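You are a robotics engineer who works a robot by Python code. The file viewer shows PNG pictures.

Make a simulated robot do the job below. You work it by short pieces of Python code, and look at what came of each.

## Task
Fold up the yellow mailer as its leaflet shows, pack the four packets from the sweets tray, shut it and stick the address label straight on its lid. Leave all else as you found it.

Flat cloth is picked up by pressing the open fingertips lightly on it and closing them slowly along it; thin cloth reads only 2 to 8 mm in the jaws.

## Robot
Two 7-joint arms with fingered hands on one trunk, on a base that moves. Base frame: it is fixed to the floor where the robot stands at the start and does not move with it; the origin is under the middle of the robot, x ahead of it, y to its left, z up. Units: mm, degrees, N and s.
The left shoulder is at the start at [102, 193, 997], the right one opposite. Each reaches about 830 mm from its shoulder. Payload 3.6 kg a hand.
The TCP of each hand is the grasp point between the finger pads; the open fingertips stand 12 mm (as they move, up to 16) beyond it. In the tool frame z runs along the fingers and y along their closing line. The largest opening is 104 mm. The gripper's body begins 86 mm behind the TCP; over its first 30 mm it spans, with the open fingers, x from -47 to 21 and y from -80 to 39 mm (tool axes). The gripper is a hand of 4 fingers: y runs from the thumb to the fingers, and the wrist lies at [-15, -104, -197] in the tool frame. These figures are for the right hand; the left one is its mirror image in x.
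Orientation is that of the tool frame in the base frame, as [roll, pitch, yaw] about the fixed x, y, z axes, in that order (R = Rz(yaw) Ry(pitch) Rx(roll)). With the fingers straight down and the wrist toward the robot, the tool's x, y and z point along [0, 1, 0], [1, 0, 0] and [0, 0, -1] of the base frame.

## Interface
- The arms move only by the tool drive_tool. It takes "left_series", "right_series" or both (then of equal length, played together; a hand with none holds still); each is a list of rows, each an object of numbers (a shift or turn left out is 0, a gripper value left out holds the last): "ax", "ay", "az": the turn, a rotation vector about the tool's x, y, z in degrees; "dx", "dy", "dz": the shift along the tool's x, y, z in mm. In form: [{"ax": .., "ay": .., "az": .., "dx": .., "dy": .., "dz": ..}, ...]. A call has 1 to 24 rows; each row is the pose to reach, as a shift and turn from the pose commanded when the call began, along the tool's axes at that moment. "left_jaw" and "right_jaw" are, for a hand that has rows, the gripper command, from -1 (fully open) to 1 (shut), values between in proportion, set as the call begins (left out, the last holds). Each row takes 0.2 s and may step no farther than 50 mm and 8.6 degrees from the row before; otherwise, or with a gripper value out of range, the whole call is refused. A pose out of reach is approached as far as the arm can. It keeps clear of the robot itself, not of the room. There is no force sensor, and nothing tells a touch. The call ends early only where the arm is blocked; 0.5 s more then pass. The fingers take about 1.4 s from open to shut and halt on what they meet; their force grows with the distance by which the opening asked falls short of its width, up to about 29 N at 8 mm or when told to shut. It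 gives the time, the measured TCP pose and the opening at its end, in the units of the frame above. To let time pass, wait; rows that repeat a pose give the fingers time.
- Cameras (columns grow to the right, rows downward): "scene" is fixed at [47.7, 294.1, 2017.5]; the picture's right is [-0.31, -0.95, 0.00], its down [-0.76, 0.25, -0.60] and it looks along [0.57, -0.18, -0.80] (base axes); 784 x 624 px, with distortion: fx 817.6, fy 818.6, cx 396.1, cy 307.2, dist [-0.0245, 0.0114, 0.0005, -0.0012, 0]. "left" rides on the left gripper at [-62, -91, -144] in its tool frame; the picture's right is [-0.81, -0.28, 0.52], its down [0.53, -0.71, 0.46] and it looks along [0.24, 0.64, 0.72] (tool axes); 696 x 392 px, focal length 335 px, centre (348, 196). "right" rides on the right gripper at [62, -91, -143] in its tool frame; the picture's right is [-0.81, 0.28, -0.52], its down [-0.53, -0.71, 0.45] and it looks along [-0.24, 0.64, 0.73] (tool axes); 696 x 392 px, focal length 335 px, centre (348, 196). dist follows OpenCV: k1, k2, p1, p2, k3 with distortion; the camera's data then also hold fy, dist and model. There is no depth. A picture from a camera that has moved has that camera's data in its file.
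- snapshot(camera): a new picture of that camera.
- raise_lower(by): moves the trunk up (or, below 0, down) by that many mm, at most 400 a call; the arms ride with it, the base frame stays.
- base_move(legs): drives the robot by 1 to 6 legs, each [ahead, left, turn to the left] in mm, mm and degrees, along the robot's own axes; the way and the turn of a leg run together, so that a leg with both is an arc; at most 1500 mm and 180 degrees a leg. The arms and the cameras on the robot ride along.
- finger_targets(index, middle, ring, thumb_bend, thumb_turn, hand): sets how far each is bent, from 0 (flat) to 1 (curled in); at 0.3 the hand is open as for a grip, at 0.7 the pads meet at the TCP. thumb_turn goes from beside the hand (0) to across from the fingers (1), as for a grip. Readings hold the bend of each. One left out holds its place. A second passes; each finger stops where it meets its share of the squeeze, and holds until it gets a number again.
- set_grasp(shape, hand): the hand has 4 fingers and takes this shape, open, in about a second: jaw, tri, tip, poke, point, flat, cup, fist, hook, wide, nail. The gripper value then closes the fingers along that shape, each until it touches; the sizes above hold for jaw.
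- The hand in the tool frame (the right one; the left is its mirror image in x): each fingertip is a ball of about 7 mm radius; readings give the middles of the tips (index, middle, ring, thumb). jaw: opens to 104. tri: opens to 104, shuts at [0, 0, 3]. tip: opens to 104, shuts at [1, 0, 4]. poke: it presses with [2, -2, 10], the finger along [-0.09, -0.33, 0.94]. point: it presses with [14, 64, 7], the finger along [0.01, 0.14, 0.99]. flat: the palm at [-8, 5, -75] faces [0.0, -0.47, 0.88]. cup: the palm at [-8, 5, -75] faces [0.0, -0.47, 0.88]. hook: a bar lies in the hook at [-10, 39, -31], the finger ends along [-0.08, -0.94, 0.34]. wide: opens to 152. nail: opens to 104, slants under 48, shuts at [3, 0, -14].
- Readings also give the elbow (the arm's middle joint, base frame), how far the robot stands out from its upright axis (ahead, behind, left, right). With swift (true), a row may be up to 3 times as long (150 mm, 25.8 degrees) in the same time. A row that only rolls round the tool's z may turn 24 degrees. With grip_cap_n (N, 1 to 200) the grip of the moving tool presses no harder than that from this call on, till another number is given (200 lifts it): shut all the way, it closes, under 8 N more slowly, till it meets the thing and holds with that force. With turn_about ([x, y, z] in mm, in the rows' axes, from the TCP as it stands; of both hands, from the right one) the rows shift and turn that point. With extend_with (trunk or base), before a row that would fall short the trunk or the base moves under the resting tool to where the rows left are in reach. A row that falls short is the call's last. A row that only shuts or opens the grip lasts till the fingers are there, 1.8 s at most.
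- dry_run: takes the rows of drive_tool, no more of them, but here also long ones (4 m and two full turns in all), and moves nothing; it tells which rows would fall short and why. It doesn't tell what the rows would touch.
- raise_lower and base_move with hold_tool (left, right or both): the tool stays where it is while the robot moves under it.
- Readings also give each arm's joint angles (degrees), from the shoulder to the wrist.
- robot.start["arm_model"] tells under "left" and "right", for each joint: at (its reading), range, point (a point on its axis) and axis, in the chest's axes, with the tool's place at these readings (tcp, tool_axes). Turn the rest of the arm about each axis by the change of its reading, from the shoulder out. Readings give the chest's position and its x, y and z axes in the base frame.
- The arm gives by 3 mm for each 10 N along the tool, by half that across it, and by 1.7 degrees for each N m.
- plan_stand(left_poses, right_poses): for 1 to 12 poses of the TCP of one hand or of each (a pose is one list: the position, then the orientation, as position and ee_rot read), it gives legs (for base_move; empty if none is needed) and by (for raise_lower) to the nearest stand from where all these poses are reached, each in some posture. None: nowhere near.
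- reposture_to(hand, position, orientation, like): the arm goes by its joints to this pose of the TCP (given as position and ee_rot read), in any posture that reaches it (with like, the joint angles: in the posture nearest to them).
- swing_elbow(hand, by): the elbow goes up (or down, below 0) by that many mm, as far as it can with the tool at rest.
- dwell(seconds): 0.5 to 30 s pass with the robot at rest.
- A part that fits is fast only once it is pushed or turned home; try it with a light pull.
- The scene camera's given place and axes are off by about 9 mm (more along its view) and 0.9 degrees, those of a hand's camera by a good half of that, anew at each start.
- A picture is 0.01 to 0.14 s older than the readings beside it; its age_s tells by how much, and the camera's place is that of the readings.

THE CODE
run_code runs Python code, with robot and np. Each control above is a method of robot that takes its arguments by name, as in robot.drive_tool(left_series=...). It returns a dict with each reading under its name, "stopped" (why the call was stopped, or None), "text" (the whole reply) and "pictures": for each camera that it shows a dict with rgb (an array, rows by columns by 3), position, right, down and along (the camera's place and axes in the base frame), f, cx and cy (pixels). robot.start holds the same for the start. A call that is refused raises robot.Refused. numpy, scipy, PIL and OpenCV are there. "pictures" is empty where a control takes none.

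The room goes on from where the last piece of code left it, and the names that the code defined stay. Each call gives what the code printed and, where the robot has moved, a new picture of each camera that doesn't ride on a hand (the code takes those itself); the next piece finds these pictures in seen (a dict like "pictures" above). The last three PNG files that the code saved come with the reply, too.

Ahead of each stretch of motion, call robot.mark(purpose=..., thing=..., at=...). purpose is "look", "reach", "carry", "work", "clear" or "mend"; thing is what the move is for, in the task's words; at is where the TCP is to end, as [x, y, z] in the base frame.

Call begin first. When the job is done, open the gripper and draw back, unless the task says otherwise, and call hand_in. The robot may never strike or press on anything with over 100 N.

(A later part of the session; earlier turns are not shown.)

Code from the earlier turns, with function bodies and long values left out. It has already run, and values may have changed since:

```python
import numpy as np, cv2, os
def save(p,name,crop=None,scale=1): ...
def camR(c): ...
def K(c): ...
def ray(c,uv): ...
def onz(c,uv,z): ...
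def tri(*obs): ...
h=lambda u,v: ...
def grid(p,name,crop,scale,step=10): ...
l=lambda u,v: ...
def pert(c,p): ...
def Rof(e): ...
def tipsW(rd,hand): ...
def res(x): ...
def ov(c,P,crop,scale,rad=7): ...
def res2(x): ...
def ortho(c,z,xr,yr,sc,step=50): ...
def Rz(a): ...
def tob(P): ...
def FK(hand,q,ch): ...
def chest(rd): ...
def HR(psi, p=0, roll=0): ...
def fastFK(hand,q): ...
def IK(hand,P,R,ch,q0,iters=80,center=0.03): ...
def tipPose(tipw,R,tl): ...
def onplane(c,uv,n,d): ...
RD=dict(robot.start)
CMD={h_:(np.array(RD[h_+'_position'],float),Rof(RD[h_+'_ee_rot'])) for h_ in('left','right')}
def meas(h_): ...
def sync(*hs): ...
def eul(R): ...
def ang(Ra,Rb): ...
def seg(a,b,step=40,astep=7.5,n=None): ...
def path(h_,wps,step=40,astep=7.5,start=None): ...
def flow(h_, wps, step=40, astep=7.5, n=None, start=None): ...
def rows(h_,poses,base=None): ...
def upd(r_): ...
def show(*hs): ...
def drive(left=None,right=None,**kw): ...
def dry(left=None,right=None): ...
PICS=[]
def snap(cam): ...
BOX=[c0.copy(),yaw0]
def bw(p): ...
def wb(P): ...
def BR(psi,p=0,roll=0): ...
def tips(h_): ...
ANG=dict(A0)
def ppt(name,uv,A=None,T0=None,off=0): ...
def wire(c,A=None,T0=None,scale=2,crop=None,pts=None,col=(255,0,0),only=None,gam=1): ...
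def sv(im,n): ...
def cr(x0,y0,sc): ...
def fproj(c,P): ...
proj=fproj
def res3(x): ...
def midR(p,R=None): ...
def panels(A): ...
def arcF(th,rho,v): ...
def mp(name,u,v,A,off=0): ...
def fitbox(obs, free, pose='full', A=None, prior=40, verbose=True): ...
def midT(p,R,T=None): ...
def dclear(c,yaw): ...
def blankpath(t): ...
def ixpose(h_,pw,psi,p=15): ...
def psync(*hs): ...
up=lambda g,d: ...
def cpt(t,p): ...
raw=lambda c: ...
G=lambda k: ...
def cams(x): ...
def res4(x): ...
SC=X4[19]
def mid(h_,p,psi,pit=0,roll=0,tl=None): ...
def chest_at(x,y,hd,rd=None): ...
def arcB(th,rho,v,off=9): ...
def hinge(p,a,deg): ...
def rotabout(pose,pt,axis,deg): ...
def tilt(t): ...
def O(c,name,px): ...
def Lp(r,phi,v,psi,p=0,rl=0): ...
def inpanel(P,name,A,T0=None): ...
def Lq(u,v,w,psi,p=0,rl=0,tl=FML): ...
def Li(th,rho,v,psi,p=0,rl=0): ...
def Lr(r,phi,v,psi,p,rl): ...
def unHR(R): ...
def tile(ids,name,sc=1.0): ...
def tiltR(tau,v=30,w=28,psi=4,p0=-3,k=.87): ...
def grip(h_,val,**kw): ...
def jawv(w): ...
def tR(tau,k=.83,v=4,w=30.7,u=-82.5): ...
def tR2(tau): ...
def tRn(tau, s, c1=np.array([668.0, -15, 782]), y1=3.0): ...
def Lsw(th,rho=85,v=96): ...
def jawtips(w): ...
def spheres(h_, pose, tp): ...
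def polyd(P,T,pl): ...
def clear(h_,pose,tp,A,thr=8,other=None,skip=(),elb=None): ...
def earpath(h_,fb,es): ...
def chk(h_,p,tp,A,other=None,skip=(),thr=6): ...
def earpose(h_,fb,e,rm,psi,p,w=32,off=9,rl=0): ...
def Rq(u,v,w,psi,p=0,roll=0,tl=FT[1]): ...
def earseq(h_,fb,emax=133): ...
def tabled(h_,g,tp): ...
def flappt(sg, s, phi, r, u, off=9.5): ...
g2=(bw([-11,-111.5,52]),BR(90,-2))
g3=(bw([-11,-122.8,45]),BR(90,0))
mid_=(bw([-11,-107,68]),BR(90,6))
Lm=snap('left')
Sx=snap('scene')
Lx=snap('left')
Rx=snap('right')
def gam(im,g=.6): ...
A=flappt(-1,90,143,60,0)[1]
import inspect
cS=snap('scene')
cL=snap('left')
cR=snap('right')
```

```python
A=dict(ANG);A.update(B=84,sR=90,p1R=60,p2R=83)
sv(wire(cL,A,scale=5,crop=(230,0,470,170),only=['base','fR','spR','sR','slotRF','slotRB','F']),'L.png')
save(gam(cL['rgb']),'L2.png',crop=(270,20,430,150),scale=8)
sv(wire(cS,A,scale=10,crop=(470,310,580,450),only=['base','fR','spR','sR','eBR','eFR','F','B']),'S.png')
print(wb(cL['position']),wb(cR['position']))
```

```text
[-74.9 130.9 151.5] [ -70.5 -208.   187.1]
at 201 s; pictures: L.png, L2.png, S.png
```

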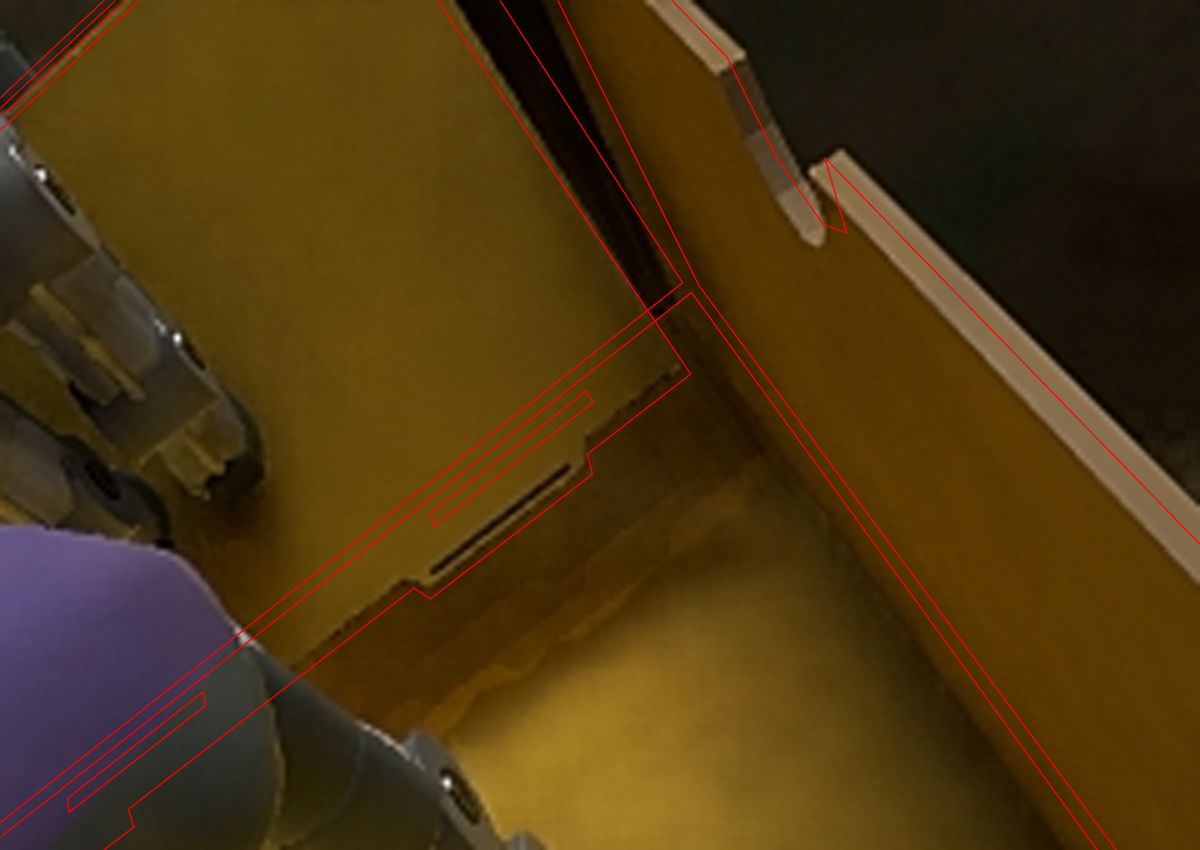

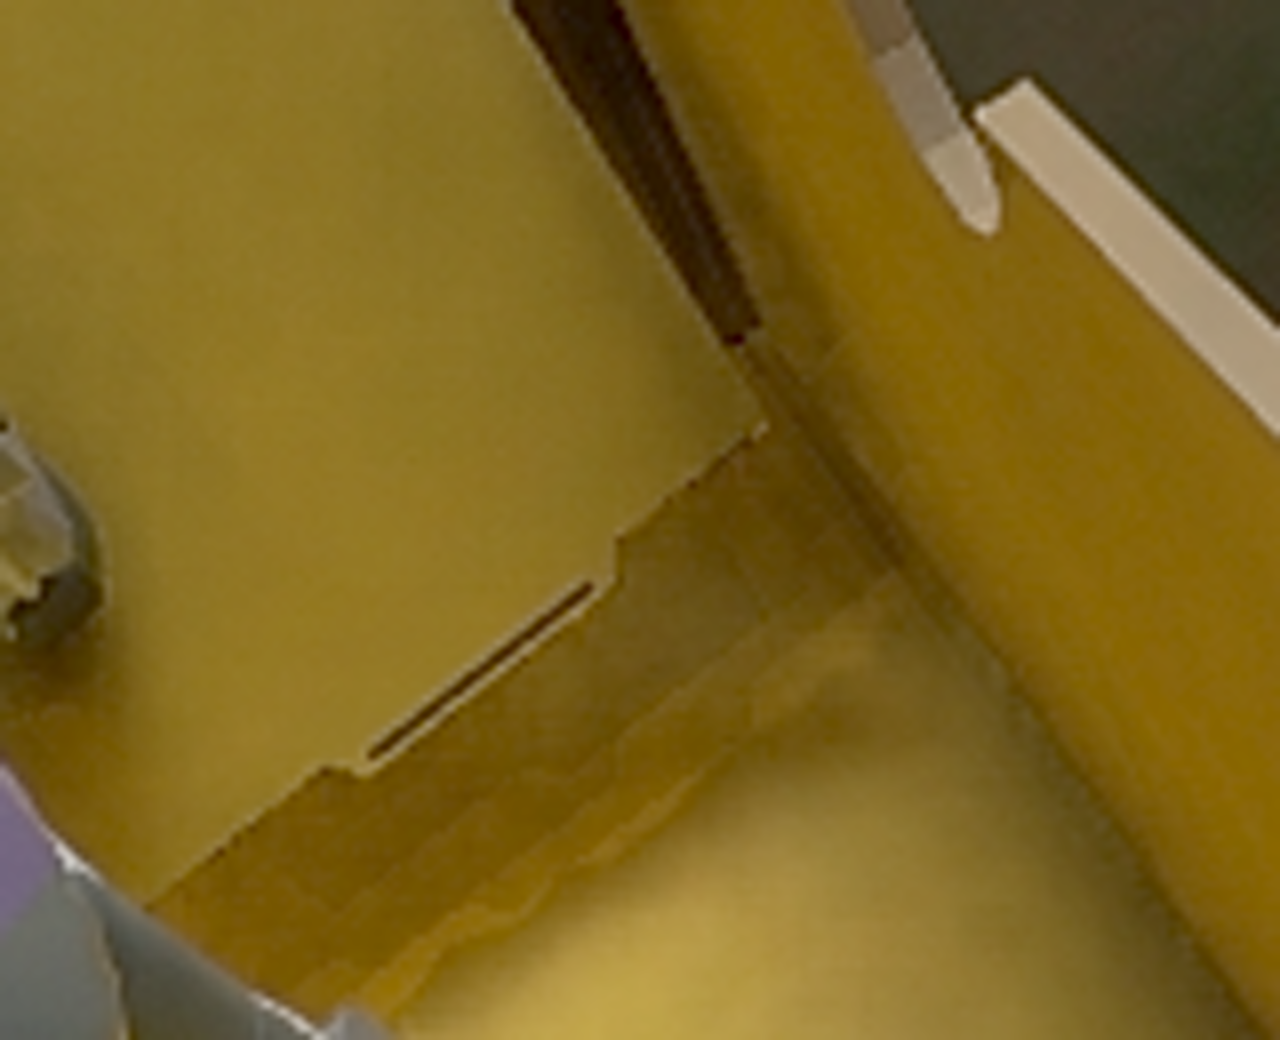

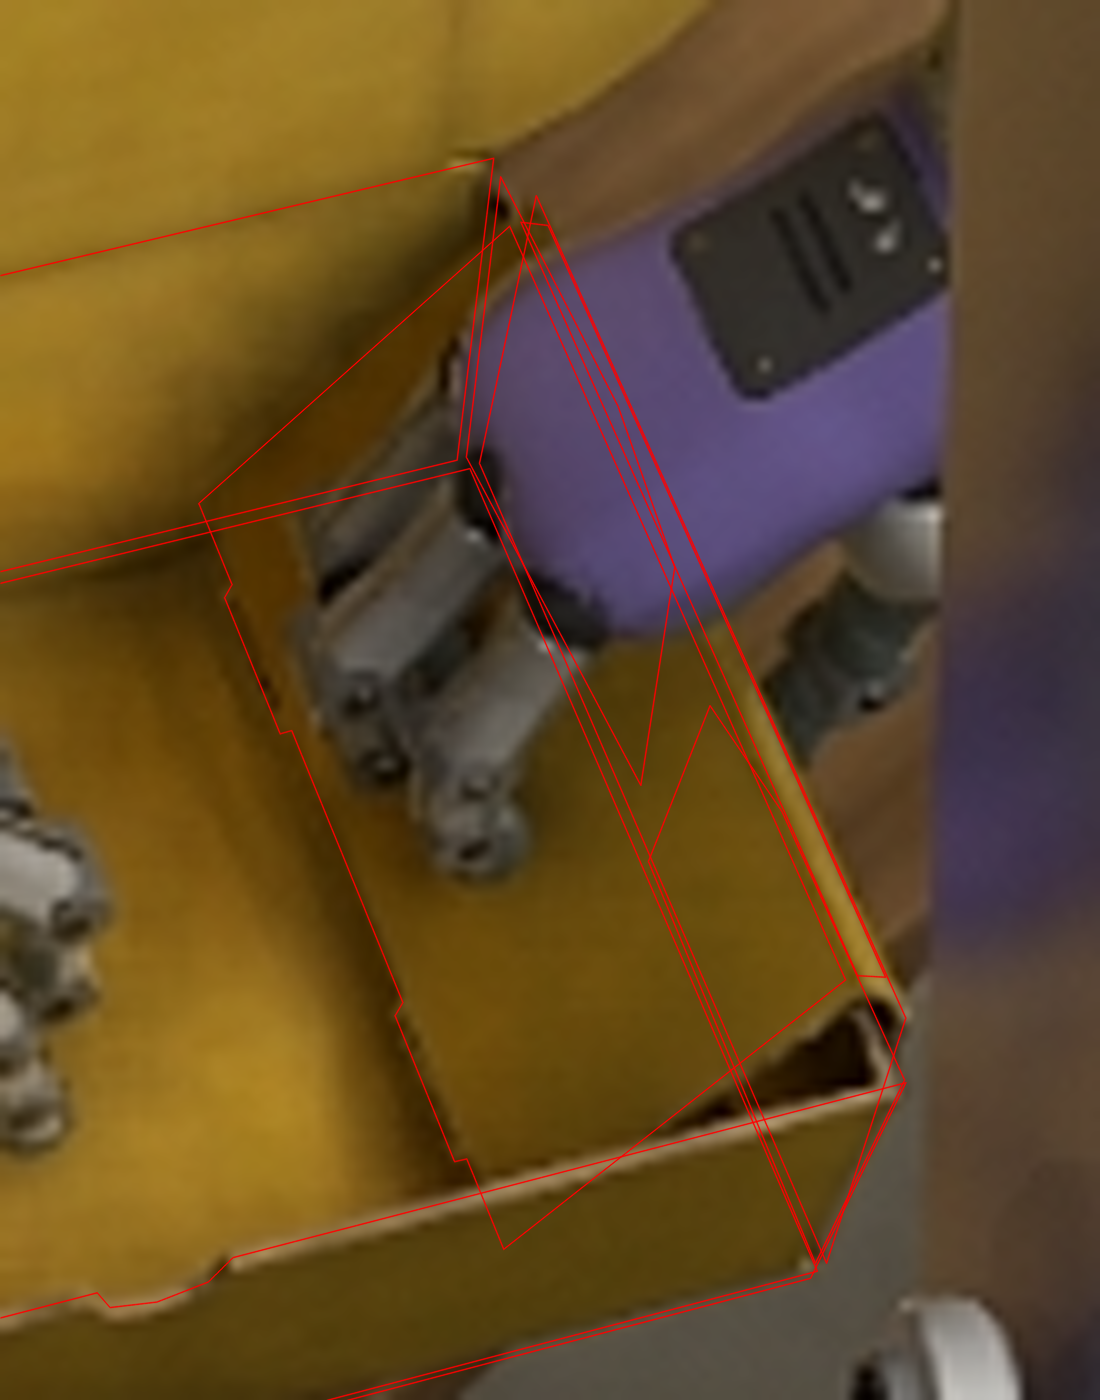

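```python
last=None
for i,c in list(enumerate(PICS))[-30:]:
    rd=c['rd']
    if rd['time']==last: print('   ',i,c['cam']);continue
    last=rd['time']
    print(i,c['cam'],round(rd['time'],1),'TCP',wb(rd['right_position']),'rot',np.round(rd['right_ee_rot'],1),'w',rd['right_gripper_width'],'mid',wb(tipsW(rd,'right'))[1],'th',wb(tipsW(rd,'right'))[3])
print({k:v for k,v in RD.items() if k.startswith('right')})
save(gam(cR['rgb'],.8),'R.png',crop=(180,120,400,280),scale=6)
save(gam(cR['rgb'],.8),'R2.png',crop=(440,270,580,380),scale=8)
```

```text
116 right 156.1 TCP [-16.4 -34.4   9.4] rot [178.2   0.7 178. ] w 95.4 mid [-5.1 24.9  7. ] th [-15.6 -94.4   6.2]
117 scene 162.9 TCP [-16.2 -34.3   9.5] rot [178.2   0.7 177.9] w 95.3 mid [-4.8 25.   7.1] th [-15.9 -94.1   6.5]
    118 left
    119 right
120 scene 173.4 TCP [ 124.  -262.2   42.4] rot [-159.2    0.2  177.8] w 160.3 mid [ 133.7 -155.6   22.4] th [ 126.7 -331.5   74.8]
    121 left
    122 right
123 right 177.4 TCP [   5.1 -244.3   62.2] rot [-154.     0.3  164.7] w 158.4 mid [  39.6 -141.9   34.7] th [  -7.3 -309.2  100.8]
    124 left
125 scene 179.7 TCP [-136.3 -267.3   41.2] rot [-159.     0.   177.5] w 158.5 mid [-125.3 -161.4   21.1] th [-133.8 -336.5   73.9]
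    126 left
    127 right
128 scene 183.8 TCP [  -9.9 -247.8   58.2] rot [-153.9    0.  -167.8] w 158.9 mid [ -27.5 -142.7   30.9] th [   9.3 -311.1   96.9]
    129 left
    130 right
131 scene 188.3 TCP [ -46.  -327.   -74.8] rot [147.2  -0.1 168.5] w 89.3 mid [ -25.  -262.   -28.7] th [ -52.5 -342.6  -93.7]
    132 right
133 scene 193.0 TCP [ -11.8 -139.5  104.5] rot [173.9   0.2 177.8] w 89.2 mid [  4.1 -52.1 120.4] th [ -15.6 -162.7   95. ]
    134 left
    135 right
136 scene 195.7 TCP [ -11.4 -100.6   80.5] rot [165.9   0.1 177.5] w 62.1 mid [  0.1 -60.6  86.4] th [ -12.1 -138.    68.2]
    137 left
    138 right
139 left 197.4 TCP [  -9.9 -109.1   57.7] rot [-178.7    0.4  177.6] w 40.4 mid [  1.1 -82.3  53.8] th [ -10.7 -136.2   56.3]
140 scene 199.0 TCP [  -9.5 -116.1   54.3] rot [178.5   0.4 177.8] w 42.1 mid [  0.4 -85.4  51.4] th [ -10.4 -140.2   51.9]
    141 left
    142 right
    143 scene
    144 left
    145 right
{'right_position': [646.6, -137.2, 836.3], 'right_ee_rot': [178.5, 0.4, 177.8], 'right_gripper_width': 42.1, 'right_shape': 'jaw', 'right_bend': [0.53, 0.52, 0.55, 0.55, 1.0], 'right_fingertips': [[6.1, 28.8, 4.5], [-10.1, 30.5, 3.8], [-27.8, 27.4, 0.3], [1.1, -24.2, 1.8]], 'right_joint angles': [96.8, 38.9, -76.5, 101.0, 98.7, -63.0, -47.5], 'right_elbow': [440.2, -438.9, 1030.7], "right joints allow a turn about the tool's z of": [180.0, -150.0]}
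at 201 s; pictures: R.png, R2.png
```

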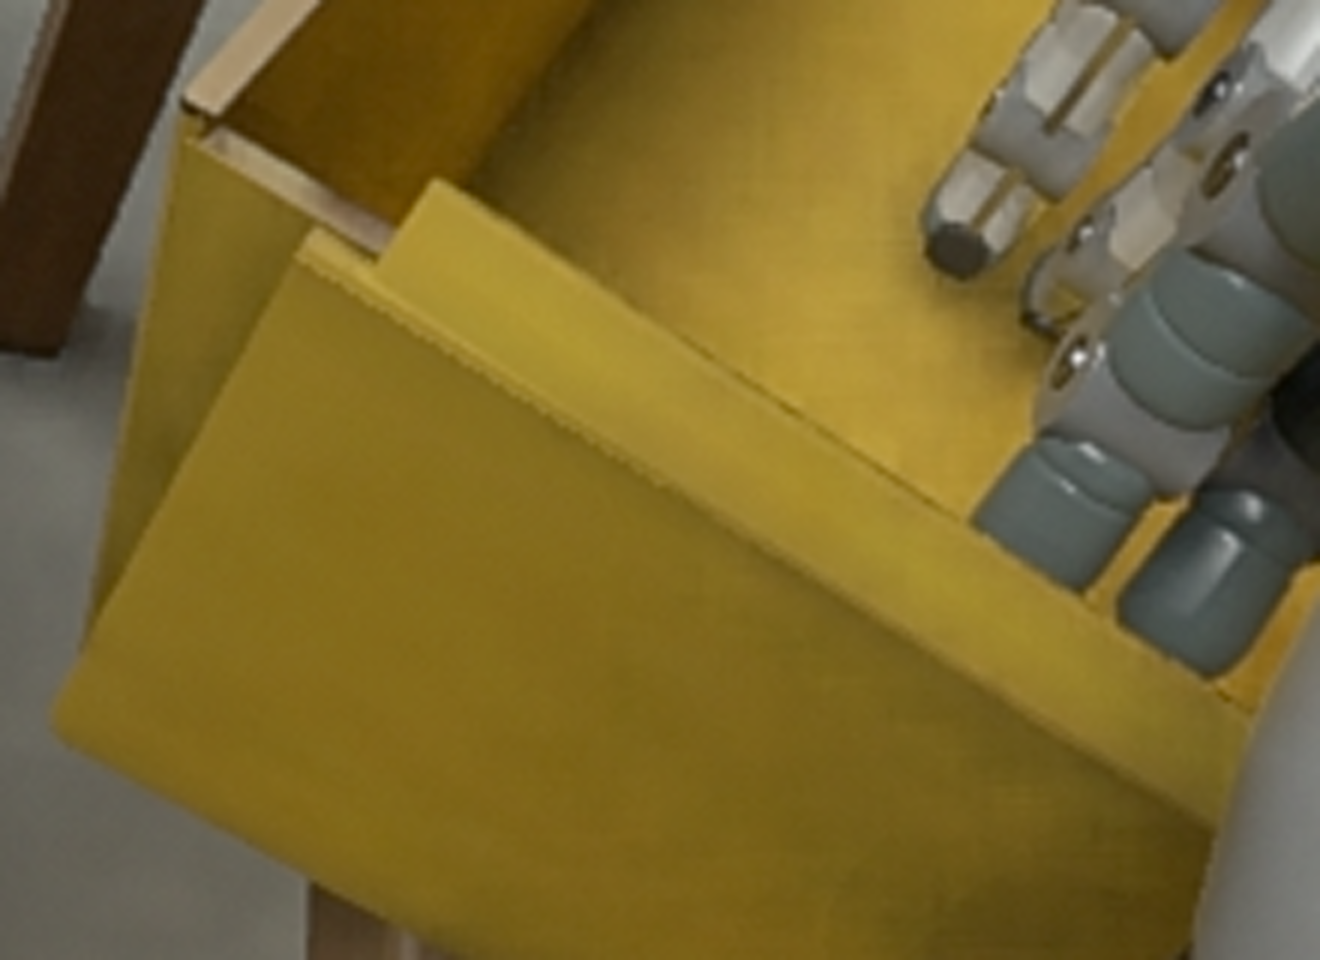

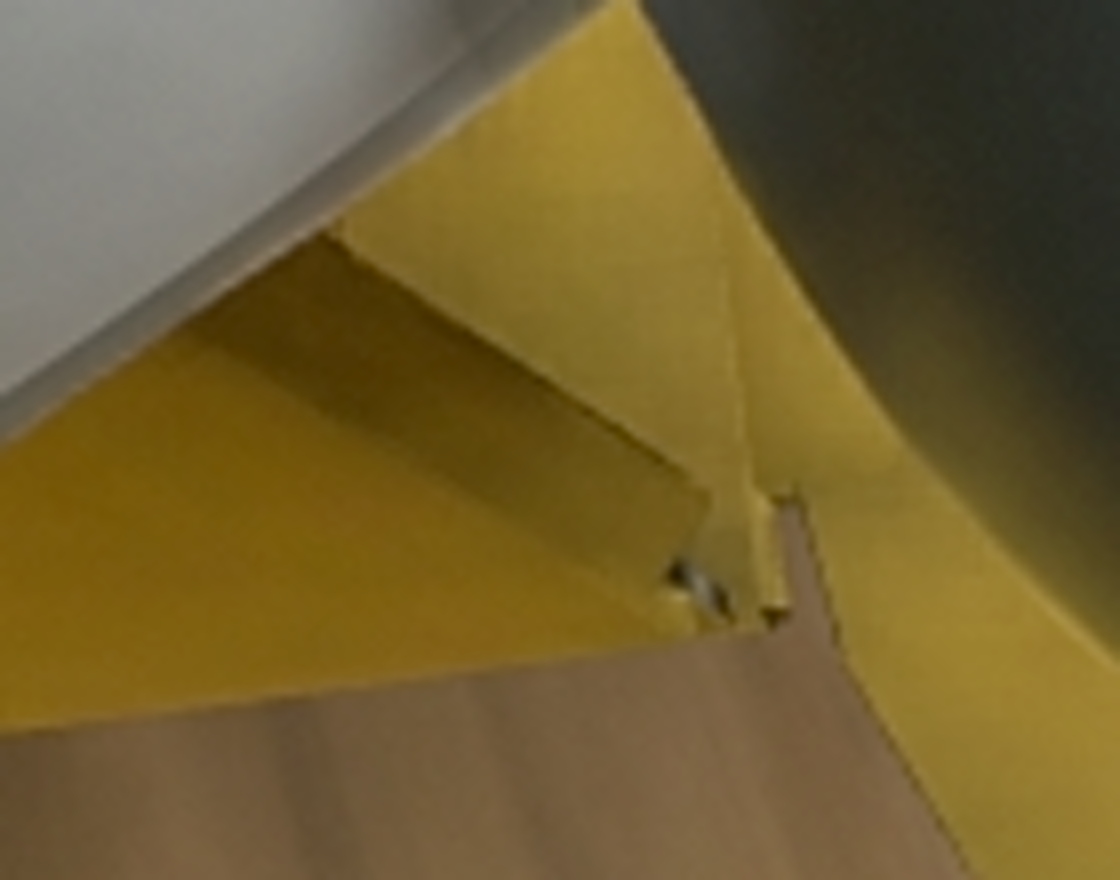

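```python
def track(i0,i1,pt,r=7,s=12):
    a=cv2.cvtColor(PICS[i0]['rgb'],cv2.COLOR_RGB2GRAY).astype('f4');b=cv2.cvtColor(PICS[i1]['rgb'],cv2.COLOR_RGB2GRAY).astype('f4')
    x,y=int(pt[0]),int(pt[1]);K=8
    t=cv2.resize(a[y-r:y+r+1,x-r:x+r+1],None,fx=K,fy=K,interpolation=cv2.INTER_CUBIC)
    w=cv2.resize(b[y-r-s:y+r+s+1,x-r-s:x+r+s+1],None,fx=K,fy=K,interpolation=cv2.INTER_CUBIC)
    m=cv2.matchTemplate(w,t,cv2.TM_CCOEFF_NORMED);_,q,_,l=cv2.minMaxLoc(m)
    return np.round(np.array(l)/K-s,2),round(q,2)
feat={'notch':(485,439),'FtopL':(410,457),'FbotL':(409,473),'flapnotch':(355,487),'wingR':(561,265),'wingL':(345,332),'lidL':(379,290)}
for n,pt in feat.items():
    print(n,[ (i,)+tuple(track(143,i,pt,s=20 if n in('wingR','wingL','lidL') else 8)) for i in(128,133,136,140)])
for n,(nm,u,v,k) in {'notch':('F',-154,0,'F'),'lidL':('lid',315.5,114.5,'B'),'wingR':('wR',283.5,-186,'B')}.items():
    A2=dict(A);A2[k]+=1
    print(n,proj(cS,bw(mp(nm,u,v,A))),proj(cS,bw(mp(nm,u,v,A2)))-proj(cS,bw(mp(nm,u,v,A))))
sv(wire(cS,A,scale=4,crop=(320,200,590,500)),'S.png')
```

```text
notch [(128, array([-0.9, -0.5]), 0.97), (133, array([-0.4,  0.4]), 0.96), (136, array([-0.5,  0.4]), 0.75), (140, array([-0.1,  0. ]), 1.0)]
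FtopL [(128, array([-0.2, -0.6]), 0.97), (133, array([0. , 0.1]), 0.99), (136, array([-0.1,  0.1]), 0.98), (140, array([0., 0.]), 1.0)]
FbotL [(128, array([-0.9, -0.9]), 0.8), (133, array([-0.4, -0.6]), 0.82), (136, array([-0.2, -0.4]), 0.87), (140, array([0., 0.]), 0.97)]
flapnotch [(128, array([-0.1,  0. ]), 1.0), (133, array([-0.1,  0. ]), 1.0), (136, array([-0.1,  0. ]), 1.0), (140, array([0., 0.]), 1.0)]
wingR [(128, array([-2.9, -3.6]), 0.9), (133, array([-2.6, -3.2]), 0.91), (136, array([-0.6, -0.9]), 0.94), (140, array([0., 0.]), 1.0)]
wingL [(128, array([-1.6, -5.2]), 0.99), (133, array([-1.5, -4.6]), 0.99), (136, array([-0.6, -1.4]), 1.0), (140, array([0., 0.]), 1.0)]
lidL [(128, array([-2.2, -4.4]), 0.98), (133, array([-2. , -4.1]), 0.99), (136, array([-0.8, -1.1]), 0.99), (140, array([0., 0.]), 1.0)]
notch [[485.4 439. ]] [[-0.3 -0.8]]
lidL [[379.  295.1]] [[0.7 1.9]]
wingR [[563.6 267.9]] [[0.9 1.5]]
at 201 s; pictures: S.png
```

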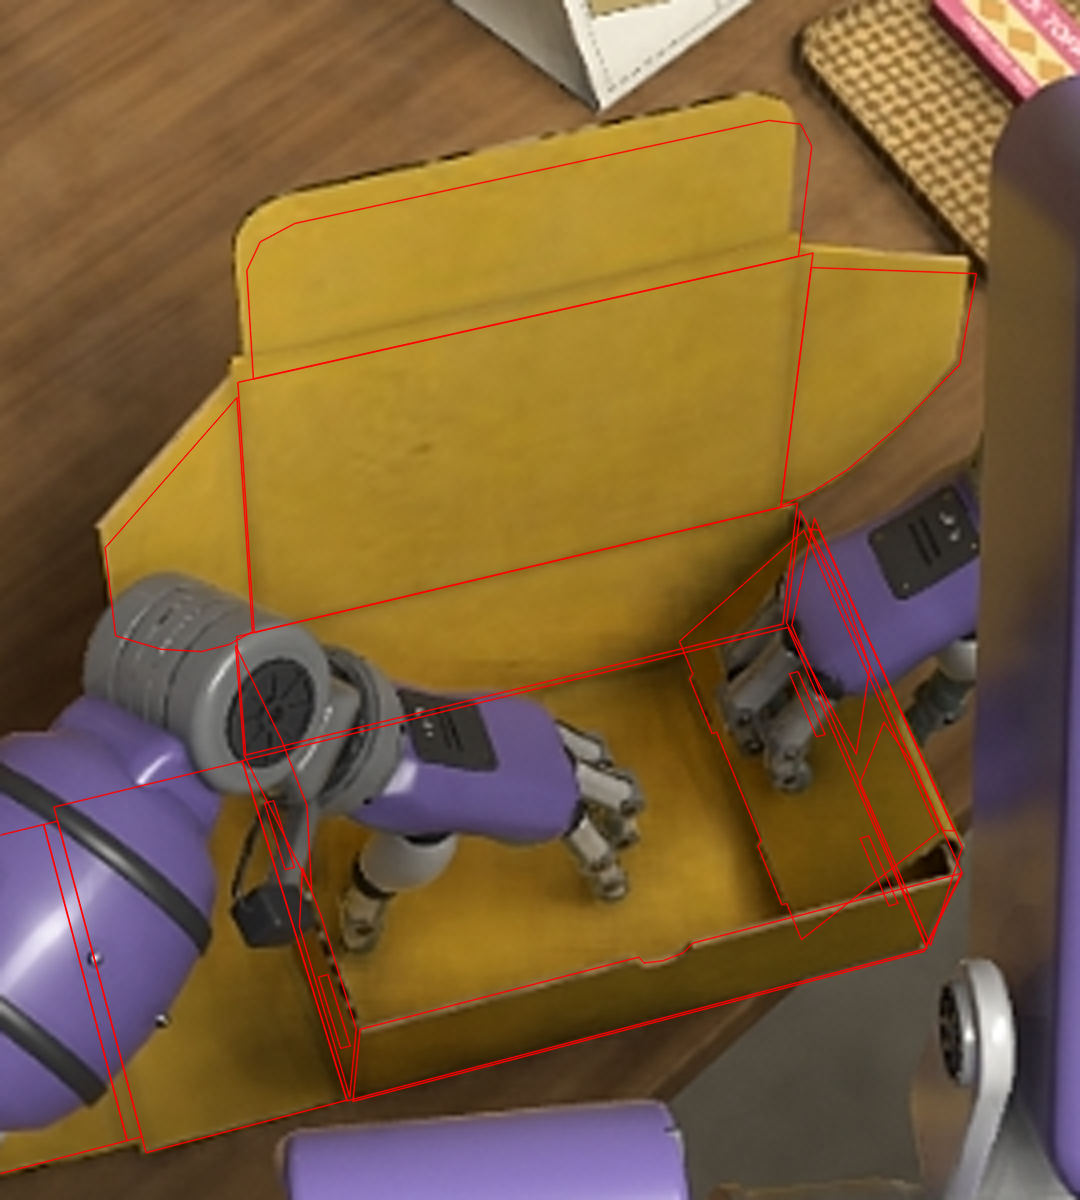

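```python
ANG.update(B=81.3,lid=1,F=85,sR=90,p1R=50,p2R=93)
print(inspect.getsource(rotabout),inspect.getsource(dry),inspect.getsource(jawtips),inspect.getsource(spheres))
Lg=(bw([33,117,50]),BR(-90,0,25))
pL=flow('left',[(bw([-15,48,60]),BR(-90,0,5)),(bw([-5,75,104]),BR(-90,0,17)),(bw([10,112,102]),BR(-90,0,25))],step=32)
pL2=seg(pL[-1],Lg,n=2)
print(len(pL));print(dry(left=pL+pL2))
chk('left',pL,jawtips(94),ANG);print('--');chk('left',pL2,jawtips(56),ANG)
A2=dict(ANG);A2['B']=90
Le=rotabout(Lg,bw([82.3,0,0]),-(Rz(BOX[1])@[0,1,0]),8.7);print(wb(Le[0]),unHR(Le[1]));chk('left',[Le],jawtips(2),A2,thr=15)
```

```text
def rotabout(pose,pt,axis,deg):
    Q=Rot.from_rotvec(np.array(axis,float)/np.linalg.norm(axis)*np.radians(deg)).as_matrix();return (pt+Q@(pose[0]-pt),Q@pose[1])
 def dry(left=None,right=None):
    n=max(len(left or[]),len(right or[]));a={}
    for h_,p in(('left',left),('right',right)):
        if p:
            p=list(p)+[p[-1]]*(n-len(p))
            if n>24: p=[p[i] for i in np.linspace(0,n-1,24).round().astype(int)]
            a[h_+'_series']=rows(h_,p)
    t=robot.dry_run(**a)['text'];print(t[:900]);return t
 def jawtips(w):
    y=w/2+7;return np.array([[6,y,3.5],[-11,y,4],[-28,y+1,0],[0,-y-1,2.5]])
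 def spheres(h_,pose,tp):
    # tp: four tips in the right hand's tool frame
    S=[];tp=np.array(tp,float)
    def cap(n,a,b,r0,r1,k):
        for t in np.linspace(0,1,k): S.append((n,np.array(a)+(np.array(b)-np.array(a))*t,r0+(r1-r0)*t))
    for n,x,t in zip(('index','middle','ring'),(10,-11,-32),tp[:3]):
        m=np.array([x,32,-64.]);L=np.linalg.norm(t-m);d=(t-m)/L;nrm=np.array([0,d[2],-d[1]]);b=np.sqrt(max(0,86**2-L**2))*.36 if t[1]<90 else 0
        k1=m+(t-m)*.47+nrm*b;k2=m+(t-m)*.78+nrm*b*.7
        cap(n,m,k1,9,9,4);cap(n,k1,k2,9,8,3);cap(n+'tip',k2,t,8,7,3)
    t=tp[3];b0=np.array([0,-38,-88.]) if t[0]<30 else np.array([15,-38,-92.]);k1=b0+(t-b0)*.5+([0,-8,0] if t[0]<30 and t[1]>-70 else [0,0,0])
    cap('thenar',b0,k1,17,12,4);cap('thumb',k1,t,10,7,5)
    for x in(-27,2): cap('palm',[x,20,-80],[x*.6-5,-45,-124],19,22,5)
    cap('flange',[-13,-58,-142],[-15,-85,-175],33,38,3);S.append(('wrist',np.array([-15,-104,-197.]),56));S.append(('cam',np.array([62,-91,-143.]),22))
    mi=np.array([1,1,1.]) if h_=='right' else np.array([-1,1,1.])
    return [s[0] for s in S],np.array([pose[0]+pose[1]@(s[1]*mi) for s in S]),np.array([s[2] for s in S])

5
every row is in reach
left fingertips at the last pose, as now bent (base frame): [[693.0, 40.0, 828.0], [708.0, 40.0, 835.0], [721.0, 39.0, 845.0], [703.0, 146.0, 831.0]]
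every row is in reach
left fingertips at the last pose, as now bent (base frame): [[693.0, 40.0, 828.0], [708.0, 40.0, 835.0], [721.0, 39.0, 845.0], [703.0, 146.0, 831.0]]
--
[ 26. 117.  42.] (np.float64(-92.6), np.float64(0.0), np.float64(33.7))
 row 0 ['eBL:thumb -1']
at 203 s; pictures: scene
```

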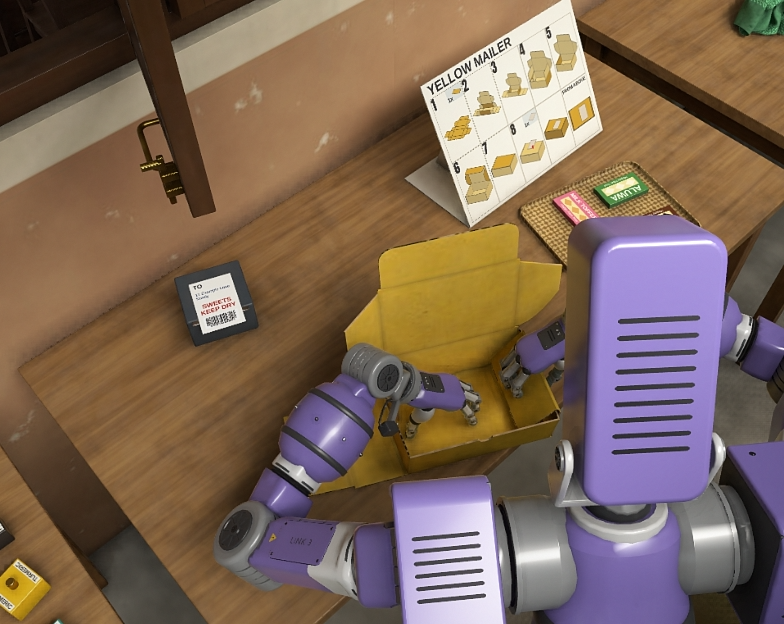

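```python
robot.mark(purpose='mend',thing='mailer back wall (its ear jams the right inner flap)',at=[float(x) for x in Lg[0]])
pR=seg(CMD['right'],(bw([-11,-113,59]),BR(90,0)),n=2)
drive(left=[CMD['left']]+pL,right=pR,right_jaw=jawv(48))
show();print(wb(tips('right')))
cL=snap('left');cS=snap('scene')
sv(wire(cL,ANG,scale=2),'L.png');sv(wire(cS,ANG,scale=4,crop=(320,200,590,500)),'S.png')
```

```text
left pos [675.   88.8 886.1] dev [-1.3 -1.   2.1] rotdev [-0.3  0.  -0.8] w 94.7 q [ 42.  67. -14. 134.  76. -60. -43.] elbow [ 446.  426. 1012.]
right pos [ 647.3 -134.5  841.3] dev [ 2.1 -0.5  0.3] rotdev [ 0.1 -0.1  0.1] w 47.7 q [100.  38. -78. 102.  98. -63. -45.] elbow [ 445. -437. 1043.]
[[ -15.2  -82.7   55.3]
 [   1.2  -82.8   55.6]
 [  18.5  -82.8   59.9]
 [  -8.8 -146.3   56. ]]
at 205 s; pictures: scene, L.png, S.png
```

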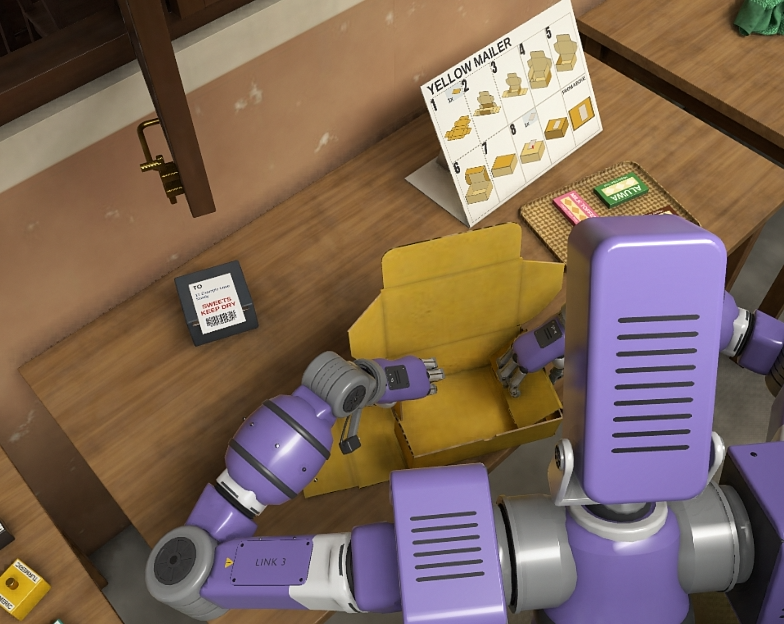

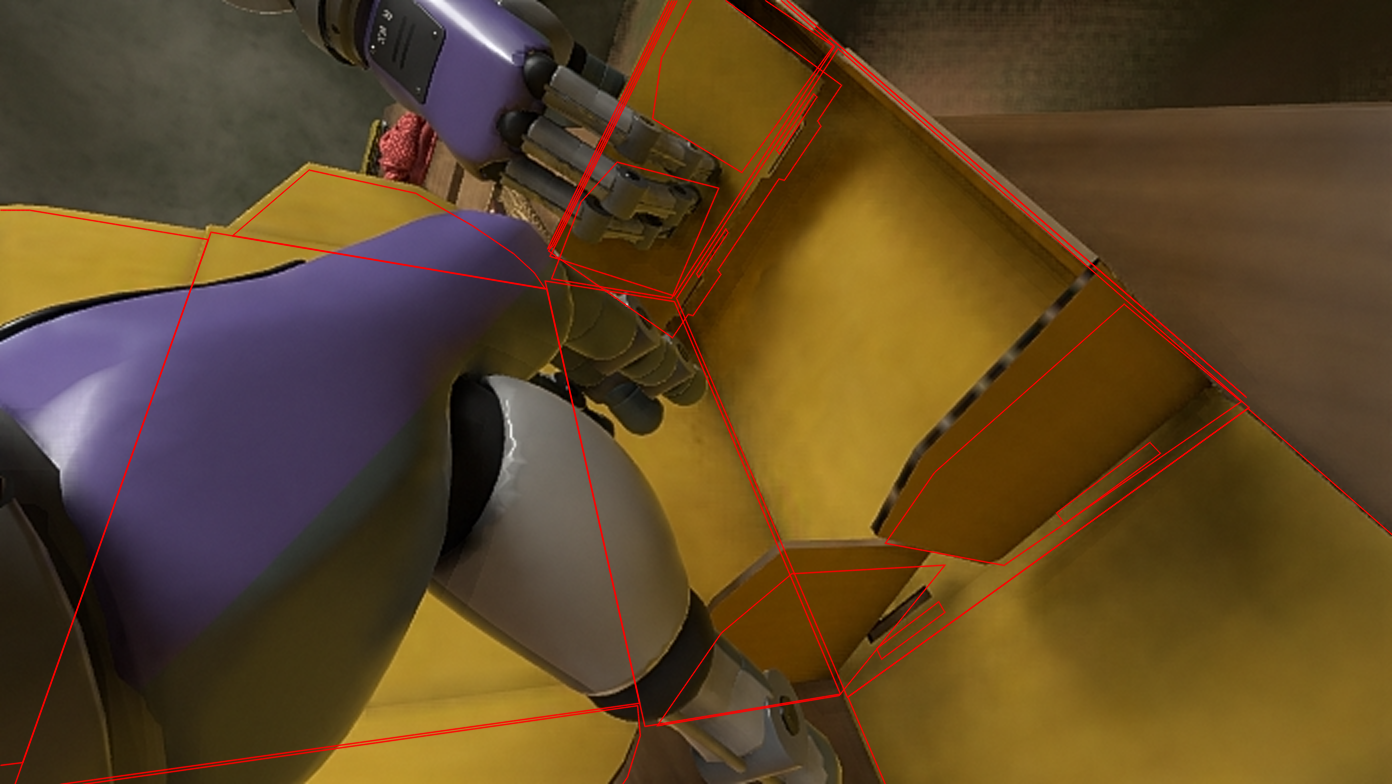

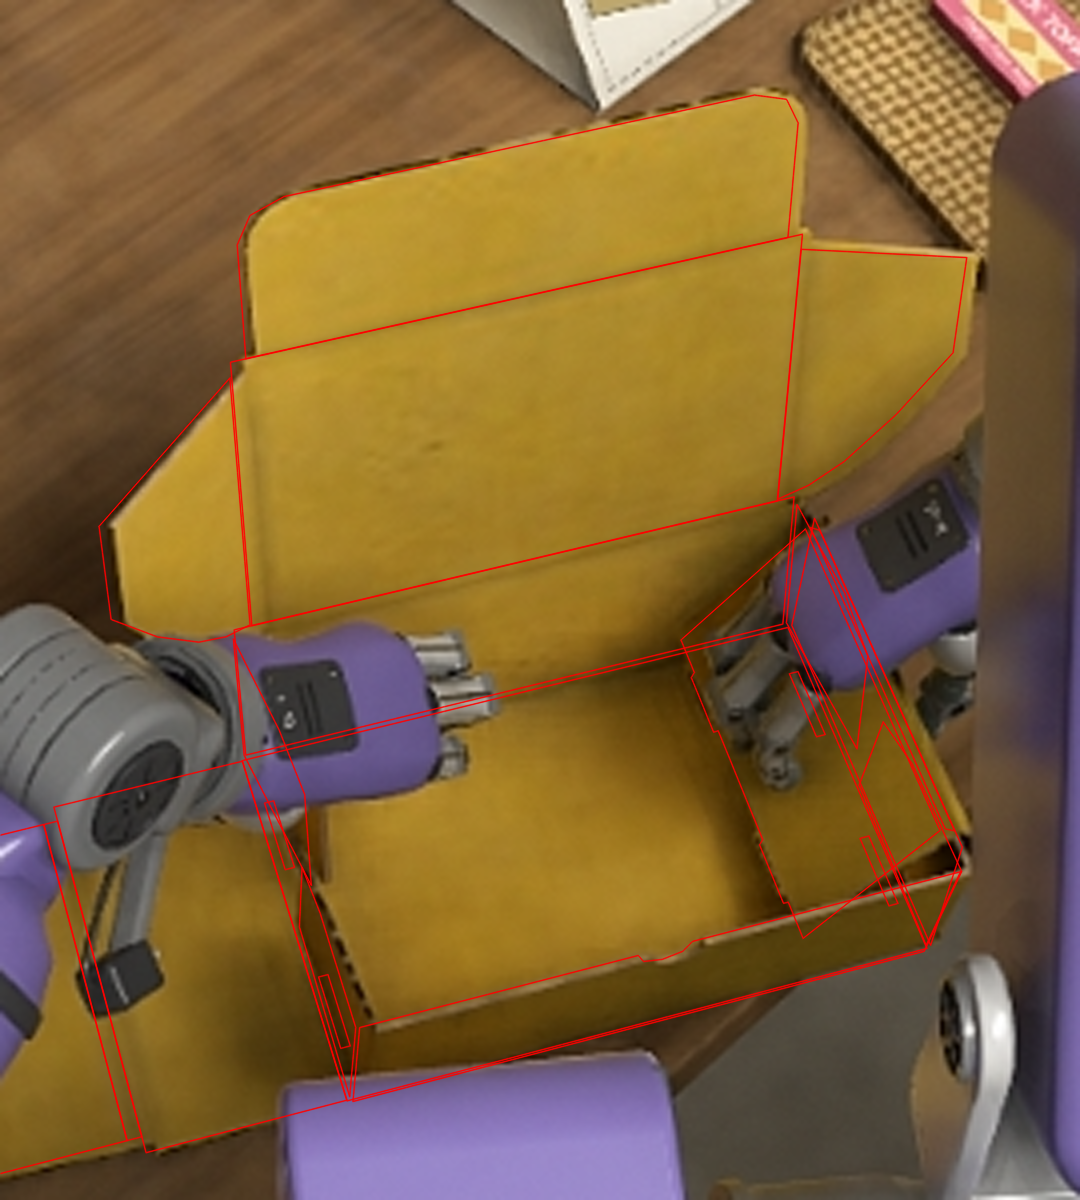

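```python
BOX[0]=bw([0.5,-4.5,0])
Lg=(bw([33,117,50]),BR(-90,0,25))
drive(left=seg(CMD['left'],Lg,n=3),left_jaw=jawv(44))
grip('left',1.0)
show('left');print(wb(tips('left')))
cL=snap('left');sv(wire(cL,ANG,scale=2),'L.png')
```

```text
grip left 0.0 t 208.5
left pos [698.4  89.5 834.3] dev [-1.4  0.3  2.3] rotdev [ 0.   0.2 -0.3] w 0.0 q [ 41.  62. -19. 126.  72. -57. -50.] elbow [443. 412. 982.]
[[ 27.  113.2  44.5]
 [ 41.3 112.9  55.1]
 [ 56.9 115.8  63.2]
 [ 30.8 125.3  50.5]]
at 208 s; pictures: scene, L.png
```

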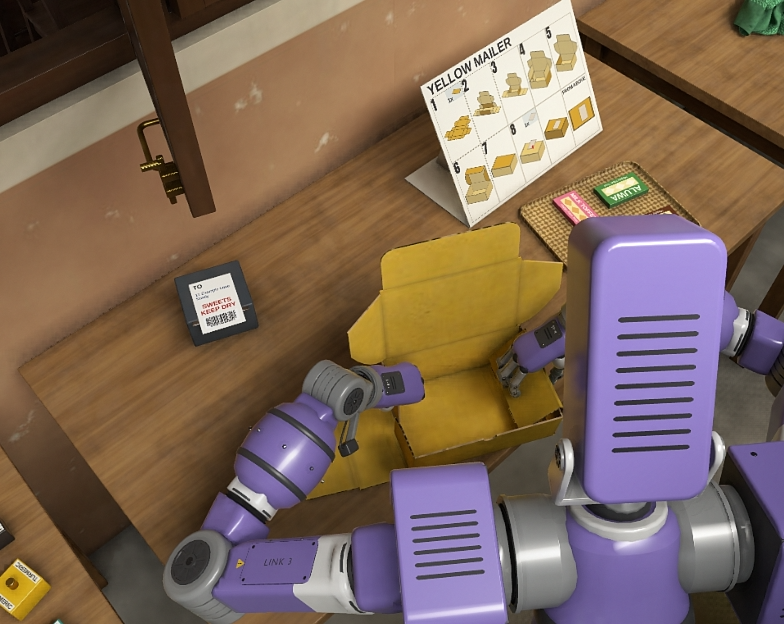

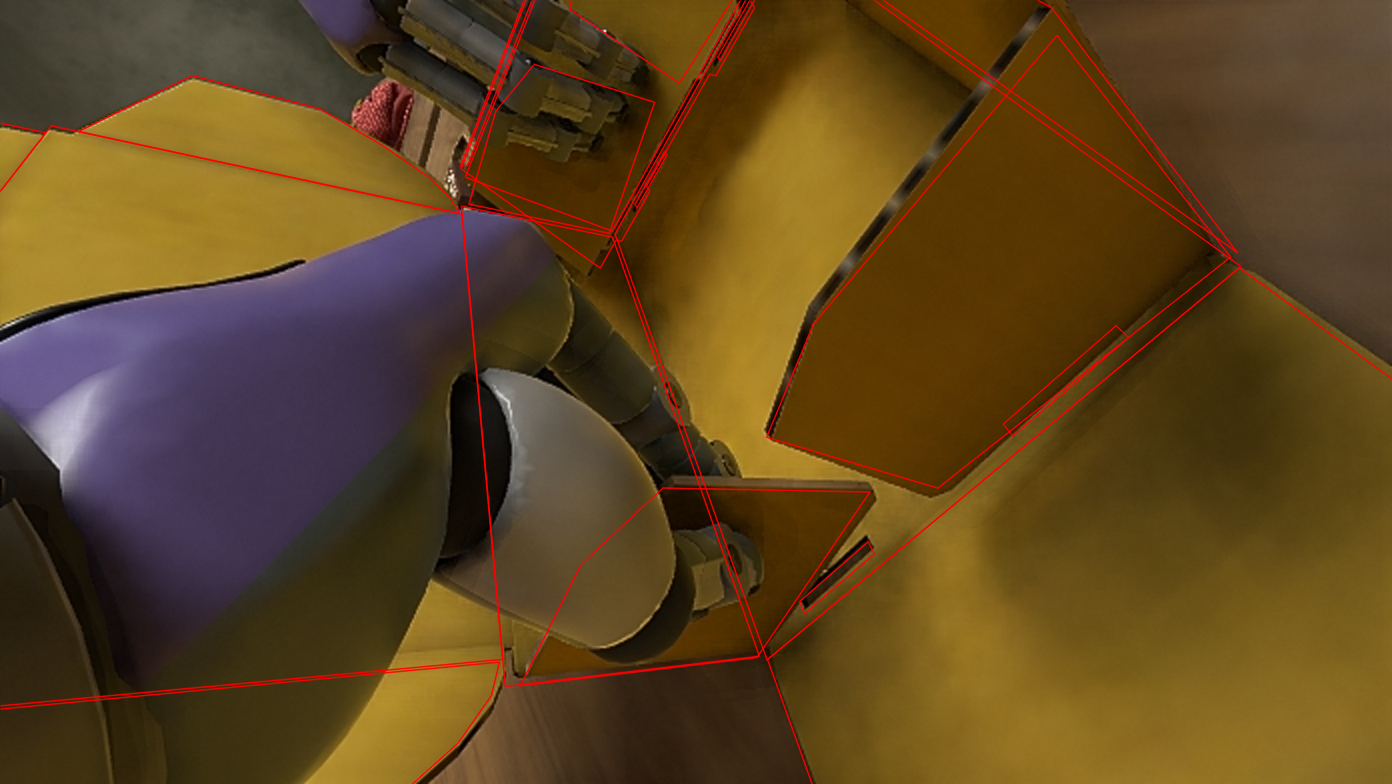

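```python
ax=-(Rz(BOX[1])@[0,1,0])
p=[rotabout(Lg,bw([82.3,0,0]),ax,a) for a in(3,6,9)]
p=[(q[0]-[0,0,.5*(i+1)],q[1]) for i,q in enumerate(p)]
drive(left=p)
show()
ANG['B']=89
cL=snap('left');cS=snap('scene')
sv(wire(cL,ANG,scale=2),'L.png');sv(wire(cS,ANG,scale=4,crop=(320,200,590,500)),'S.png')
```

```text
left pos [692.6  88.7 825. ] dev [ 0.  -0.9  2.8] rotdev [ 0.   0.3 -0.6] w 0.0 q [ 31.  64. -16. 130.  61. -47. -49.] elbow [418. 423. 984.]
right pos [ 647.2 -134.5  841.1] dev [ 2.  -0.5  0.1] rotdev [ 0.1 -0.1  0.1] w 47.7 q [100.  38. -78. 102.  98. -63. -45.] elbow [ 446. -434. 1040.]
at 209 s; pictures: scene, L.png, S.png
```

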